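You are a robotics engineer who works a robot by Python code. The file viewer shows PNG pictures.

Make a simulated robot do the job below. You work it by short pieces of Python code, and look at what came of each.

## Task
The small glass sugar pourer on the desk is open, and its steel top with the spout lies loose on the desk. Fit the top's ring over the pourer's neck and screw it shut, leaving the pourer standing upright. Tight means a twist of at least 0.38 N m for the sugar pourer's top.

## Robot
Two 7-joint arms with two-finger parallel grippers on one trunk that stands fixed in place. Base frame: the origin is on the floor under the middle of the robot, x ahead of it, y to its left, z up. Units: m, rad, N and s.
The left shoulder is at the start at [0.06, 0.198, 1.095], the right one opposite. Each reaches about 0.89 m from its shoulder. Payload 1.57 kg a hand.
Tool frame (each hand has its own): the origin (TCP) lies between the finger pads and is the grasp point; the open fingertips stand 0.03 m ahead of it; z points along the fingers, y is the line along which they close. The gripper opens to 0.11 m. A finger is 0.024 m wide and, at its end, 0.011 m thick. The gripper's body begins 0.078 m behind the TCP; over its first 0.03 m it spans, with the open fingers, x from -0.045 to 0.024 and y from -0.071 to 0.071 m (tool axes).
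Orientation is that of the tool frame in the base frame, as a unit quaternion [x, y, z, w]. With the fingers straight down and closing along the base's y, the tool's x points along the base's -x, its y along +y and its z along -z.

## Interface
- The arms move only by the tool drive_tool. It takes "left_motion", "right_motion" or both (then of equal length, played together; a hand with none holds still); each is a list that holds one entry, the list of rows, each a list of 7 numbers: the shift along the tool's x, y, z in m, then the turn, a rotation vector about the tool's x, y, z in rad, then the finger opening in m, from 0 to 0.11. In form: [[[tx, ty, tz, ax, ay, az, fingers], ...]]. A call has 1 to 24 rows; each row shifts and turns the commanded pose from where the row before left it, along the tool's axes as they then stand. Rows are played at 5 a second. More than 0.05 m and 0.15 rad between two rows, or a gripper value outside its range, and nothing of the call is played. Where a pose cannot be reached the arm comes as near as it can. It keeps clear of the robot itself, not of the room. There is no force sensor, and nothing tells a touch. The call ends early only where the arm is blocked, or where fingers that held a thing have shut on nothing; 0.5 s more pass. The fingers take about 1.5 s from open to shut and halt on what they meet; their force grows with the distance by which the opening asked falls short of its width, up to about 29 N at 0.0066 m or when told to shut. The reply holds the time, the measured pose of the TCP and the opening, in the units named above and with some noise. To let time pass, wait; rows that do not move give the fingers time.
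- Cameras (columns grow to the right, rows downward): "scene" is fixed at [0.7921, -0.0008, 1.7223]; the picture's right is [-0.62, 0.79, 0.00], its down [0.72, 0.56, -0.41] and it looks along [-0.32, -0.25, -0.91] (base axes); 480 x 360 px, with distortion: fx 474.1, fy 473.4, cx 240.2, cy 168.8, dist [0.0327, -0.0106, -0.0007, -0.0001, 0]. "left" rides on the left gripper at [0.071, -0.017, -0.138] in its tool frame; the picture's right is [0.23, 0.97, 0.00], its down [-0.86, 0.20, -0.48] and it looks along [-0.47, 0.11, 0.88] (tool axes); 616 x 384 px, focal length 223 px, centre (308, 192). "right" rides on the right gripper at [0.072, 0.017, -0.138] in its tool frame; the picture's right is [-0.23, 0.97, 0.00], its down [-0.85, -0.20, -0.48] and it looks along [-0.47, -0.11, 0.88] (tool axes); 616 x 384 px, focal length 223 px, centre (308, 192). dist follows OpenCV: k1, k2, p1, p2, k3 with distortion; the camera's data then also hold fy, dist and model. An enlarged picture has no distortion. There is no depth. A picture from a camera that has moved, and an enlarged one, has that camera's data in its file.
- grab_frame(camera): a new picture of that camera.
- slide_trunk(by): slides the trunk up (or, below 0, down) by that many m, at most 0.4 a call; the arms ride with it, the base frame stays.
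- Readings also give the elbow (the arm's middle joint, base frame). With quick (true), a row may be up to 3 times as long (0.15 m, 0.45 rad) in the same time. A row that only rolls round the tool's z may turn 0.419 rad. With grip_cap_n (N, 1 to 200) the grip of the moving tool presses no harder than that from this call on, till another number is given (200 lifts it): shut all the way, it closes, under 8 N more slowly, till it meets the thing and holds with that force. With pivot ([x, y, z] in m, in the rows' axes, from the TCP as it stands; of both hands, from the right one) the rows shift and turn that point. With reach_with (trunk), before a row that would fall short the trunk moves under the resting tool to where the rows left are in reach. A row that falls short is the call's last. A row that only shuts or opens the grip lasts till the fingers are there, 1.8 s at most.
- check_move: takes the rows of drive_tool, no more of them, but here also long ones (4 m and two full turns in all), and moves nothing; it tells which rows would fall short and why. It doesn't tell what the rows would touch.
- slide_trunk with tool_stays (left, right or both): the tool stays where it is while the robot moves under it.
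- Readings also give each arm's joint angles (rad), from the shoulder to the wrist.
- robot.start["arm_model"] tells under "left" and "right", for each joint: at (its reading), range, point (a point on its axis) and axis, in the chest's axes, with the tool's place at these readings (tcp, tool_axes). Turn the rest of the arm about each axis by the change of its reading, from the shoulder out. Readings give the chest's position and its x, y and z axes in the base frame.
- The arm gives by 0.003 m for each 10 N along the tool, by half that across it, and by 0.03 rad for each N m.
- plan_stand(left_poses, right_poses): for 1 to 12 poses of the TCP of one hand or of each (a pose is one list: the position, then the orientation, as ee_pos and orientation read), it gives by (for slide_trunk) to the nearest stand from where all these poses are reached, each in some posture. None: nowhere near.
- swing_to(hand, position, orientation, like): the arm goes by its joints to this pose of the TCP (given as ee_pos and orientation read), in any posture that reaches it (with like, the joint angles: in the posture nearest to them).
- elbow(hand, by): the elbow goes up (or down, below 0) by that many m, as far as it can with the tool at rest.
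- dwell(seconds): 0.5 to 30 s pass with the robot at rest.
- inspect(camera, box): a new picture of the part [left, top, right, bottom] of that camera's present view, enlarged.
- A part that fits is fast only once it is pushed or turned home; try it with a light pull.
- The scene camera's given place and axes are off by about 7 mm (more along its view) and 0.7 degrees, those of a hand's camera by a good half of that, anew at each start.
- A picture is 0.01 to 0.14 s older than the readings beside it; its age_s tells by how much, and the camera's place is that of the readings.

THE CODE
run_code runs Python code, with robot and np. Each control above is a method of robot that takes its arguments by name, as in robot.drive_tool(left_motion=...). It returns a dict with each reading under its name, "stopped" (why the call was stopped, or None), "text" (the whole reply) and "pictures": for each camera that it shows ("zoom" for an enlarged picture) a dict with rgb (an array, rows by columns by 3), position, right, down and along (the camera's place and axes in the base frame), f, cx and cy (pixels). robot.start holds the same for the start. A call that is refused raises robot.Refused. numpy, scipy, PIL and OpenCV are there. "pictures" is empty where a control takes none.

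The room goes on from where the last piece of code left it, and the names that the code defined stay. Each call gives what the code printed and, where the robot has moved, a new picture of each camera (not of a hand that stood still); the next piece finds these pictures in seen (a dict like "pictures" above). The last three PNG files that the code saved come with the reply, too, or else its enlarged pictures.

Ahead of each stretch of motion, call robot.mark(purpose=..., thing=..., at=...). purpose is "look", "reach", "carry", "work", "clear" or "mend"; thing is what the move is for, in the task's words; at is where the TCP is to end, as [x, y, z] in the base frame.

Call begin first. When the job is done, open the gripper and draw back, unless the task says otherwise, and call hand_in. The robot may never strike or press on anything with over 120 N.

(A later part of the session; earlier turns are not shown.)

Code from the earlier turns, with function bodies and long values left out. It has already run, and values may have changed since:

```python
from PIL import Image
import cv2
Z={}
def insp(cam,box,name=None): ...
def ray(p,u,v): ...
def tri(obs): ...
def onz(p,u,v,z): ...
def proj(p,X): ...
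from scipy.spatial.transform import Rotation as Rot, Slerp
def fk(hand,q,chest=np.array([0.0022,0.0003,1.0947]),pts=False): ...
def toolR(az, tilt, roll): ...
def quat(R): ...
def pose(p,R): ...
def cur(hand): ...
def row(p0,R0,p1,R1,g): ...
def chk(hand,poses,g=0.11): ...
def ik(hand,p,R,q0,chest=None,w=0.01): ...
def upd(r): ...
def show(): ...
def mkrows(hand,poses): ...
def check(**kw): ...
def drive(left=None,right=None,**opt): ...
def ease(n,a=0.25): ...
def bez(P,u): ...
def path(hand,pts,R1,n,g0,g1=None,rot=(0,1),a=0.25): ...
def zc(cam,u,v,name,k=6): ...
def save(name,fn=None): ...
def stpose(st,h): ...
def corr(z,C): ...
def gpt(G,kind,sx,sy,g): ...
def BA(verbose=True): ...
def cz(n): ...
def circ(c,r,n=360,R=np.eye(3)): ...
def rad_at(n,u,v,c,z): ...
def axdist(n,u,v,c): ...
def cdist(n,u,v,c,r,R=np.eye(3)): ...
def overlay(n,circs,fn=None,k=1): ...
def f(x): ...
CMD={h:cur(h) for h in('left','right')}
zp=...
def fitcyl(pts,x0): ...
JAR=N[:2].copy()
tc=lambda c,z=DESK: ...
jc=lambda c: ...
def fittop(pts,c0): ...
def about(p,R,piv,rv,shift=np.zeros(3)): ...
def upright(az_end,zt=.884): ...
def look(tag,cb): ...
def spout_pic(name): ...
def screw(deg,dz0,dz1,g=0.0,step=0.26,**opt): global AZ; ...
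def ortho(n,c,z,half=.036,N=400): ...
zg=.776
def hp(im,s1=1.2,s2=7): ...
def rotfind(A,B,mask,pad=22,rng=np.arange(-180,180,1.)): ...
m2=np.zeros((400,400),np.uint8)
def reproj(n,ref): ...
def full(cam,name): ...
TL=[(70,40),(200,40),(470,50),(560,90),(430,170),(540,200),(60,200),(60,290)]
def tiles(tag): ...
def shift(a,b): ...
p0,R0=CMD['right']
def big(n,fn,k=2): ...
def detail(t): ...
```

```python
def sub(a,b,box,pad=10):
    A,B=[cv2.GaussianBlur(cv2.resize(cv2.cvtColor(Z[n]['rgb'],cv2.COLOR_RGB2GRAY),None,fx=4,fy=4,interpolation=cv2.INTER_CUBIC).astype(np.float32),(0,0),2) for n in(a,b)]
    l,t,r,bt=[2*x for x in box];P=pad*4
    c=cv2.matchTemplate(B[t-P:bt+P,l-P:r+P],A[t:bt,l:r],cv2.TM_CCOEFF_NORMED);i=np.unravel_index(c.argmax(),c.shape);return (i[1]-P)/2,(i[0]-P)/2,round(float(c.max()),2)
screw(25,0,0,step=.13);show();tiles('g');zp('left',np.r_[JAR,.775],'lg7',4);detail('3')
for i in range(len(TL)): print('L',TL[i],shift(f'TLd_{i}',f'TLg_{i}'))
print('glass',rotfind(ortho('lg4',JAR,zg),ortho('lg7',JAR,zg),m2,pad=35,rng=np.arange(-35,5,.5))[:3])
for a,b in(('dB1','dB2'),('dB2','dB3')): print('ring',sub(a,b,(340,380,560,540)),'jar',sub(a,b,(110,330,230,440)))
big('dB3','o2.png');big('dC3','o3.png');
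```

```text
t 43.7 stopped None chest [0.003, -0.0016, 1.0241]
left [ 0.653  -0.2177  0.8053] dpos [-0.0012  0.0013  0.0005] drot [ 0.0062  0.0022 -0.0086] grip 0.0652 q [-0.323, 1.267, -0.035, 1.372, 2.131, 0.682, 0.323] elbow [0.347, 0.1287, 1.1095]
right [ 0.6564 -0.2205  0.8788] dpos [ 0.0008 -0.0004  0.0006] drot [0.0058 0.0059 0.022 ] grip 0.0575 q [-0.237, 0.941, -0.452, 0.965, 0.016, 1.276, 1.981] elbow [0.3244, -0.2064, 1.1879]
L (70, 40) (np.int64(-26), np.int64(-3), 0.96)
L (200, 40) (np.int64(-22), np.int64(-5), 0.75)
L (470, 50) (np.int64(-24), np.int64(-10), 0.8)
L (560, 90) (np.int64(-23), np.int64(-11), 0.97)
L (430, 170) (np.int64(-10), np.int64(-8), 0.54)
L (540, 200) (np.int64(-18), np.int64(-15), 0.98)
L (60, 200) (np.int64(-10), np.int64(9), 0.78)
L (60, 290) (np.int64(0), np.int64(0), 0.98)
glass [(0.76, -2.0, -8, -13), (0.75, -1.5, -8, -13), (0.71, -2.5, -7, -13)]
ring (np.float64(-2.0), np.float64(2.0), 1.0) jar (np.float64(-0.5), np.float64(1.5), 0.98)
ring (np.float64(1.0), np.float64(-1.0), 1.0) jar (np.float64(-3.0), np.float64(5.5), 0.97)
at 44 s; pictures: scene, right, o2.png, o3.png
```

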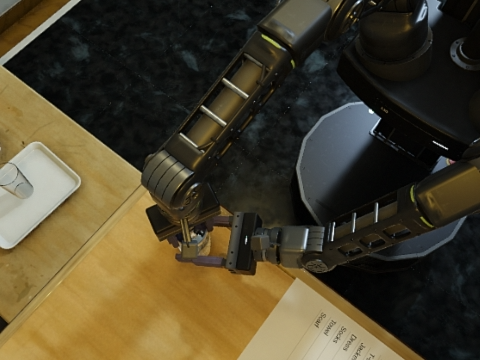

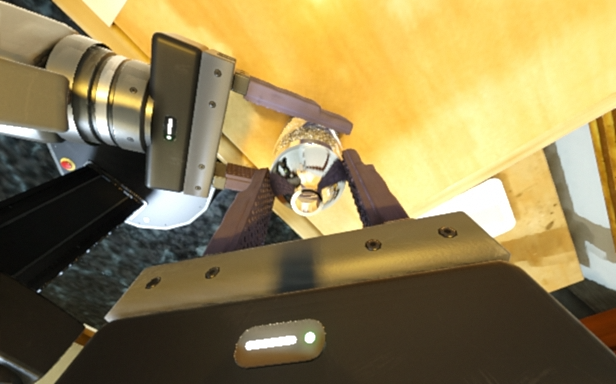

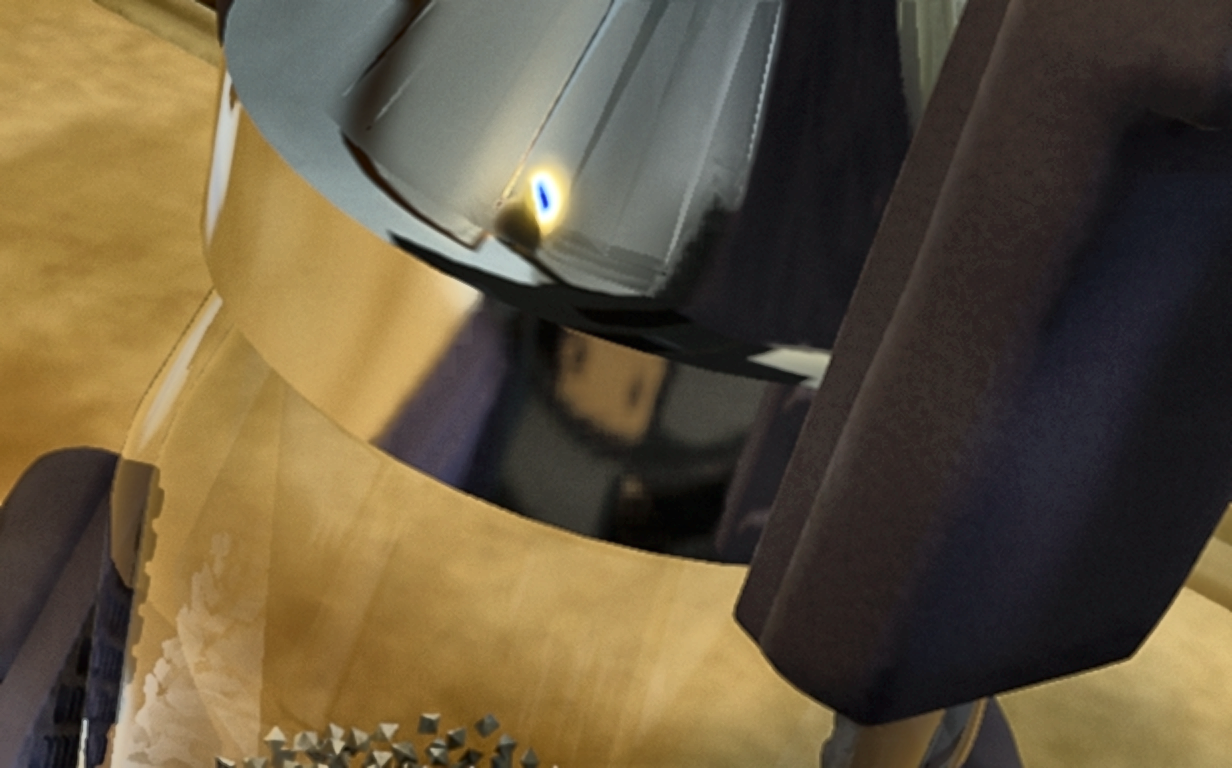

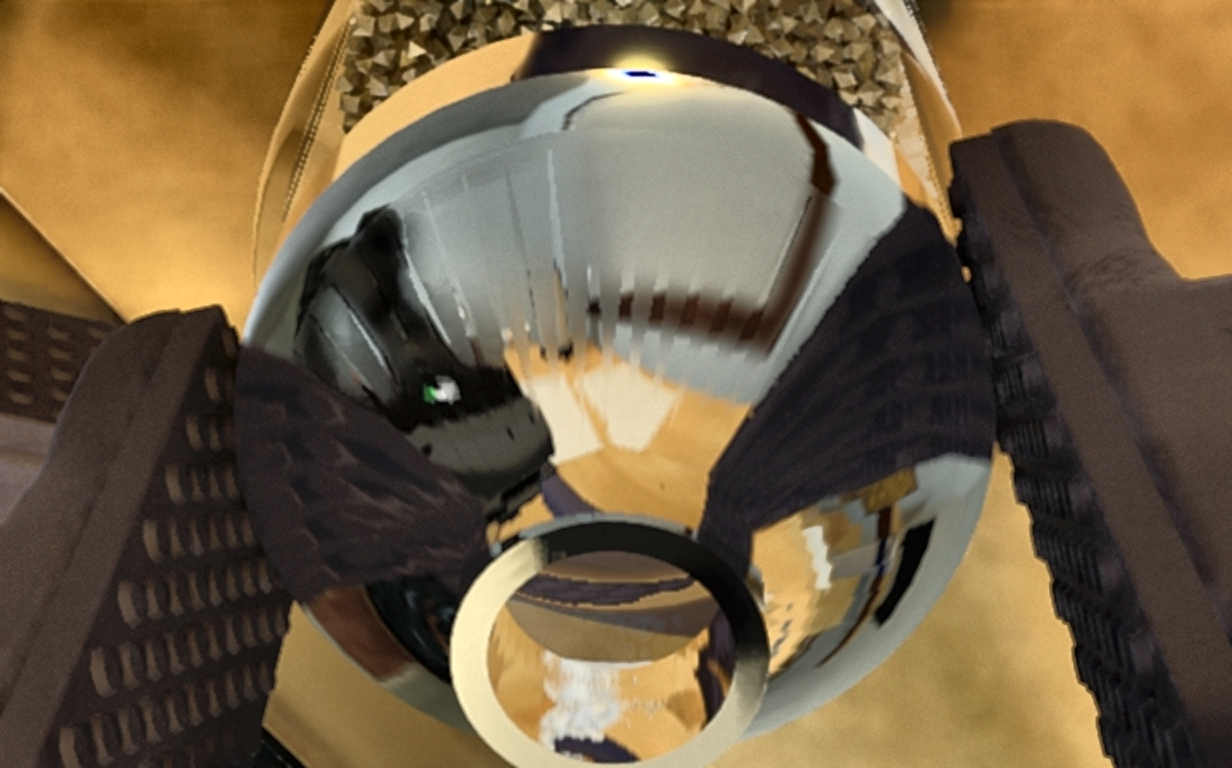

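```python
p0,R0=CMD['right'];R1=R0@Rot.from_rotvec([0,0,-.033]).as_matrix()
robot.mark(purpose='work',thing="pourer's top: light pull to check it holds",at=[float(x) for x in p0+[0,0,.0035]])
drive(right=[(p0+[0,0,.0005],R1,0.0),(p0+[0,0,.0035],R1,0.0)]);show();detail('4')
print('ring',sub('dB3','dB4',(340,380,560,540),20),'sugar',sub('dB3','dB4',(130,540,260,680),20))
Image.fromarray(np.vstack([big('dB3',None,1),big('dB4',None,1)])).save('o1.png')
```

```text
t 44.7 stopped None chest [0.0031, -0.0017, 1.024]
left [ 0.6552 -0.2193  0.8049] dpos [ 0.001  -0.0003  0.0001] drot [0.0067 0.0025 0.0061] grip 0.0652 q [-0.328, 1.262, -0.033, 1.382, 2.168, 0.681, 0.297] elbow [0.3492, 0.128, 1.1125]
right [ 0.6557 -0.2208  0.8803] dpos [ 0.0001 -0.0007 -0.0014] drot [0.0068 0.0043 0.0051] grip 0.0574 q [-0.236, 0.939, -0.449, 0.96, 0.014, 1.279, 1.965] elbow [0.3232, -0.2071, 1.1871]
ring (np.float64(0.0), np.float64(-0.5), 1.0) sugar (np.float64(0.0), np.float64(0.5), 0.99)
at 45 s; pictures: scene, o1.png
```

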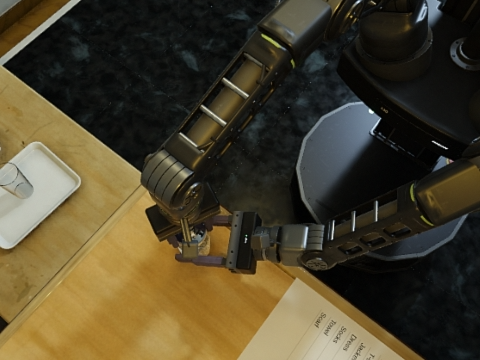

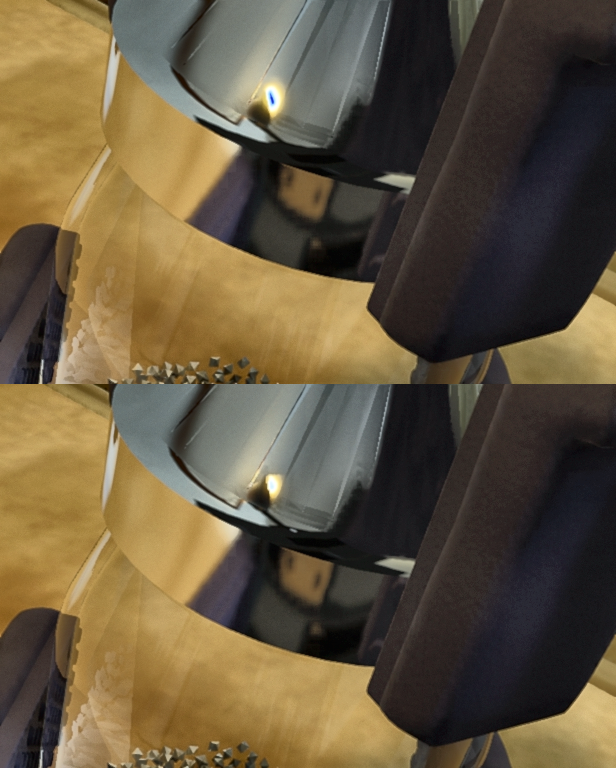

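```python
pr,Rr=CMD['right'];pl,Rl=CMD['left']
endR=np.array([.56,-.34,1.0]);endL=pl-0.13*Rl[:,2]+[0,0,.02]
PR=[(pr,Rr,0.09)]+path('right',[pr+[-.004,-.008,.075],endR],Rr,10,0.09,0.11,a=.35)
PL=[(pl,Rl,0.0),(pl,Rl,0.10)]+path('left',[pl-0.07*Rl[:,2],endL],Rl,9,0.10,0.11,a=.35)
PR=[PR[0],PR[0]]+path('right',[pr+[-.004,-.008,.075],endR],Rr,9,0.09,0.11,a=.35)
robot.mark(purpose='clear',thing='sugar pourer and its top',at=[float(x) for x in endR])
if check(left=PL,right=PR):
    drive(left=PL,right=PR);show()
    zp('left',np.r_[JAR,.83],'l20',2.2);overlay('l20',tc(JAR,.8506)+jc(JAR)+[(np.r_[JAR,.762],.033)],'o1.png',2)
    zp('scene',np.r_[JAR,.84],'s20',5);overlay('s20',tc(JAR,.8506)+[(np.r_[JAR,.762],.033)],'o2.png',2)
```

```text
left_motion 11 0.02346086635364185 0.0
right_motion 11 0.03872583213304692 0.0
every row is in reach
t 48.6 stopped None chest [0.003, -0.0003, 1.0246]
left [ 0.5904 -0.1099  0.8554] dpos [-0.001   0.0003 -0.003 ] drot [0.0071 0.0008 0.0039] grip 0.1087 q [-0.222, 0.888, -0.079, 1.885, 2.11, 0.826, 0.204] elbow [0.3135, 0.2053, 1.2016]
right [ 0.5614 -0.3407  0.9992] dpos [ 0.0014 -0.0007 -0.0008] drot [0.0034 0.0021 0.0007] grip 0.1076 q [-0.239, 0.494, -0.539, 1.251, -0.091, 1.375, 1.789] elbow [0.2307, -0.2632, 1.2741]
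at 49 s; pictures: scene, right, left, o1.png, o2.png
```

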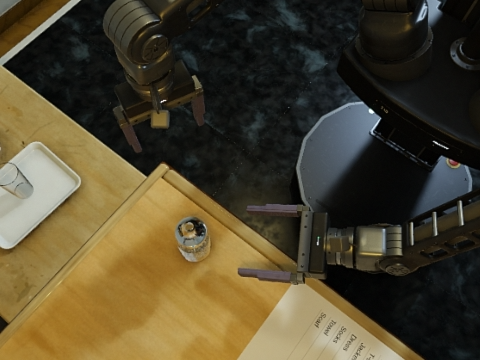

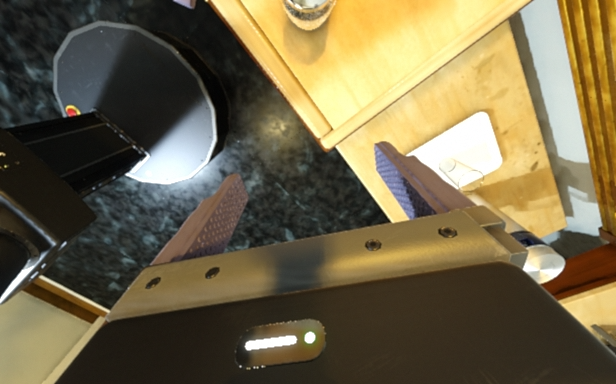

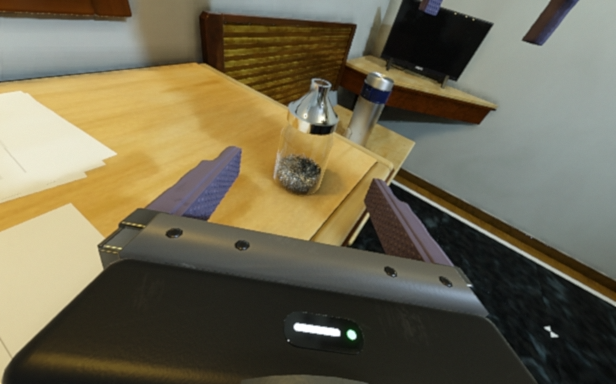

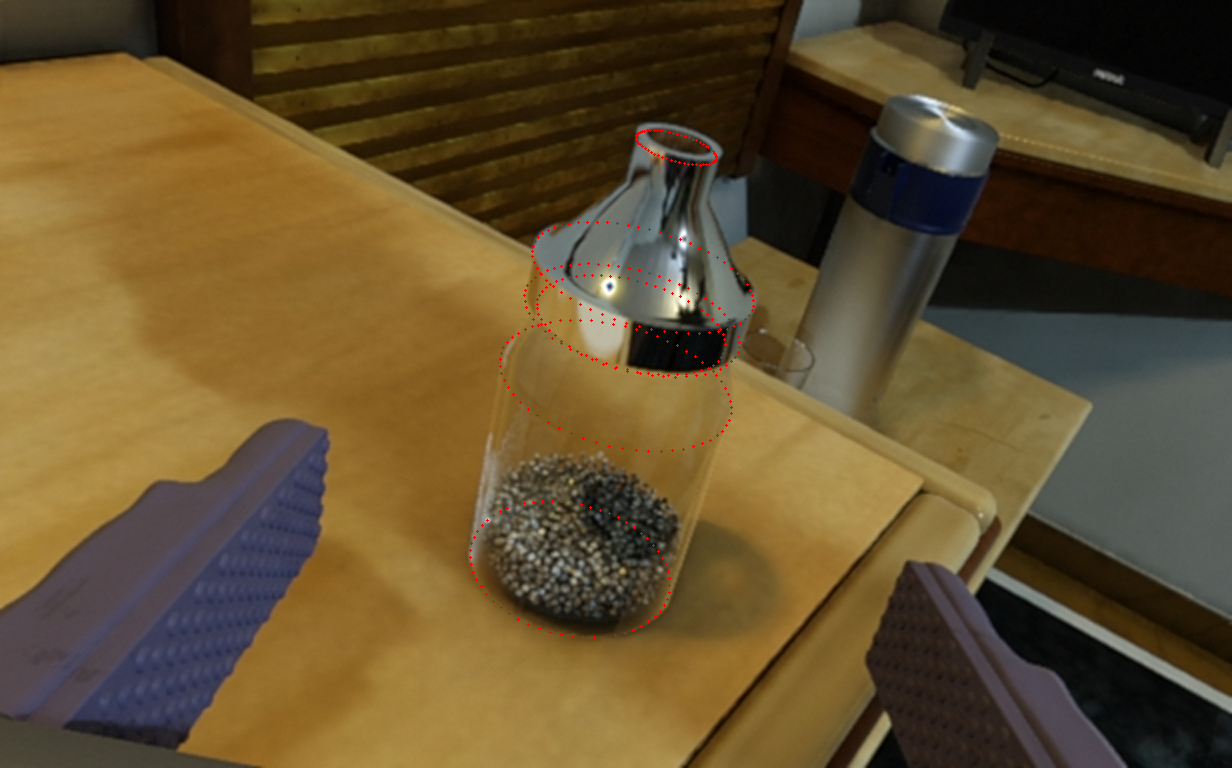

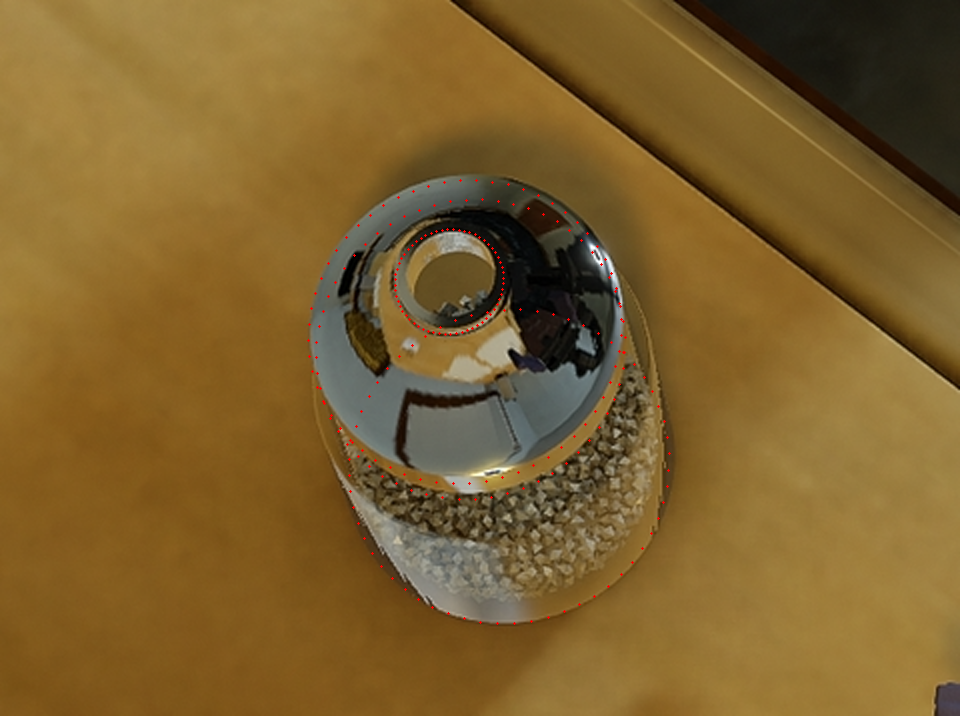

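Request:
hand_in()

```text
Handed in.
```

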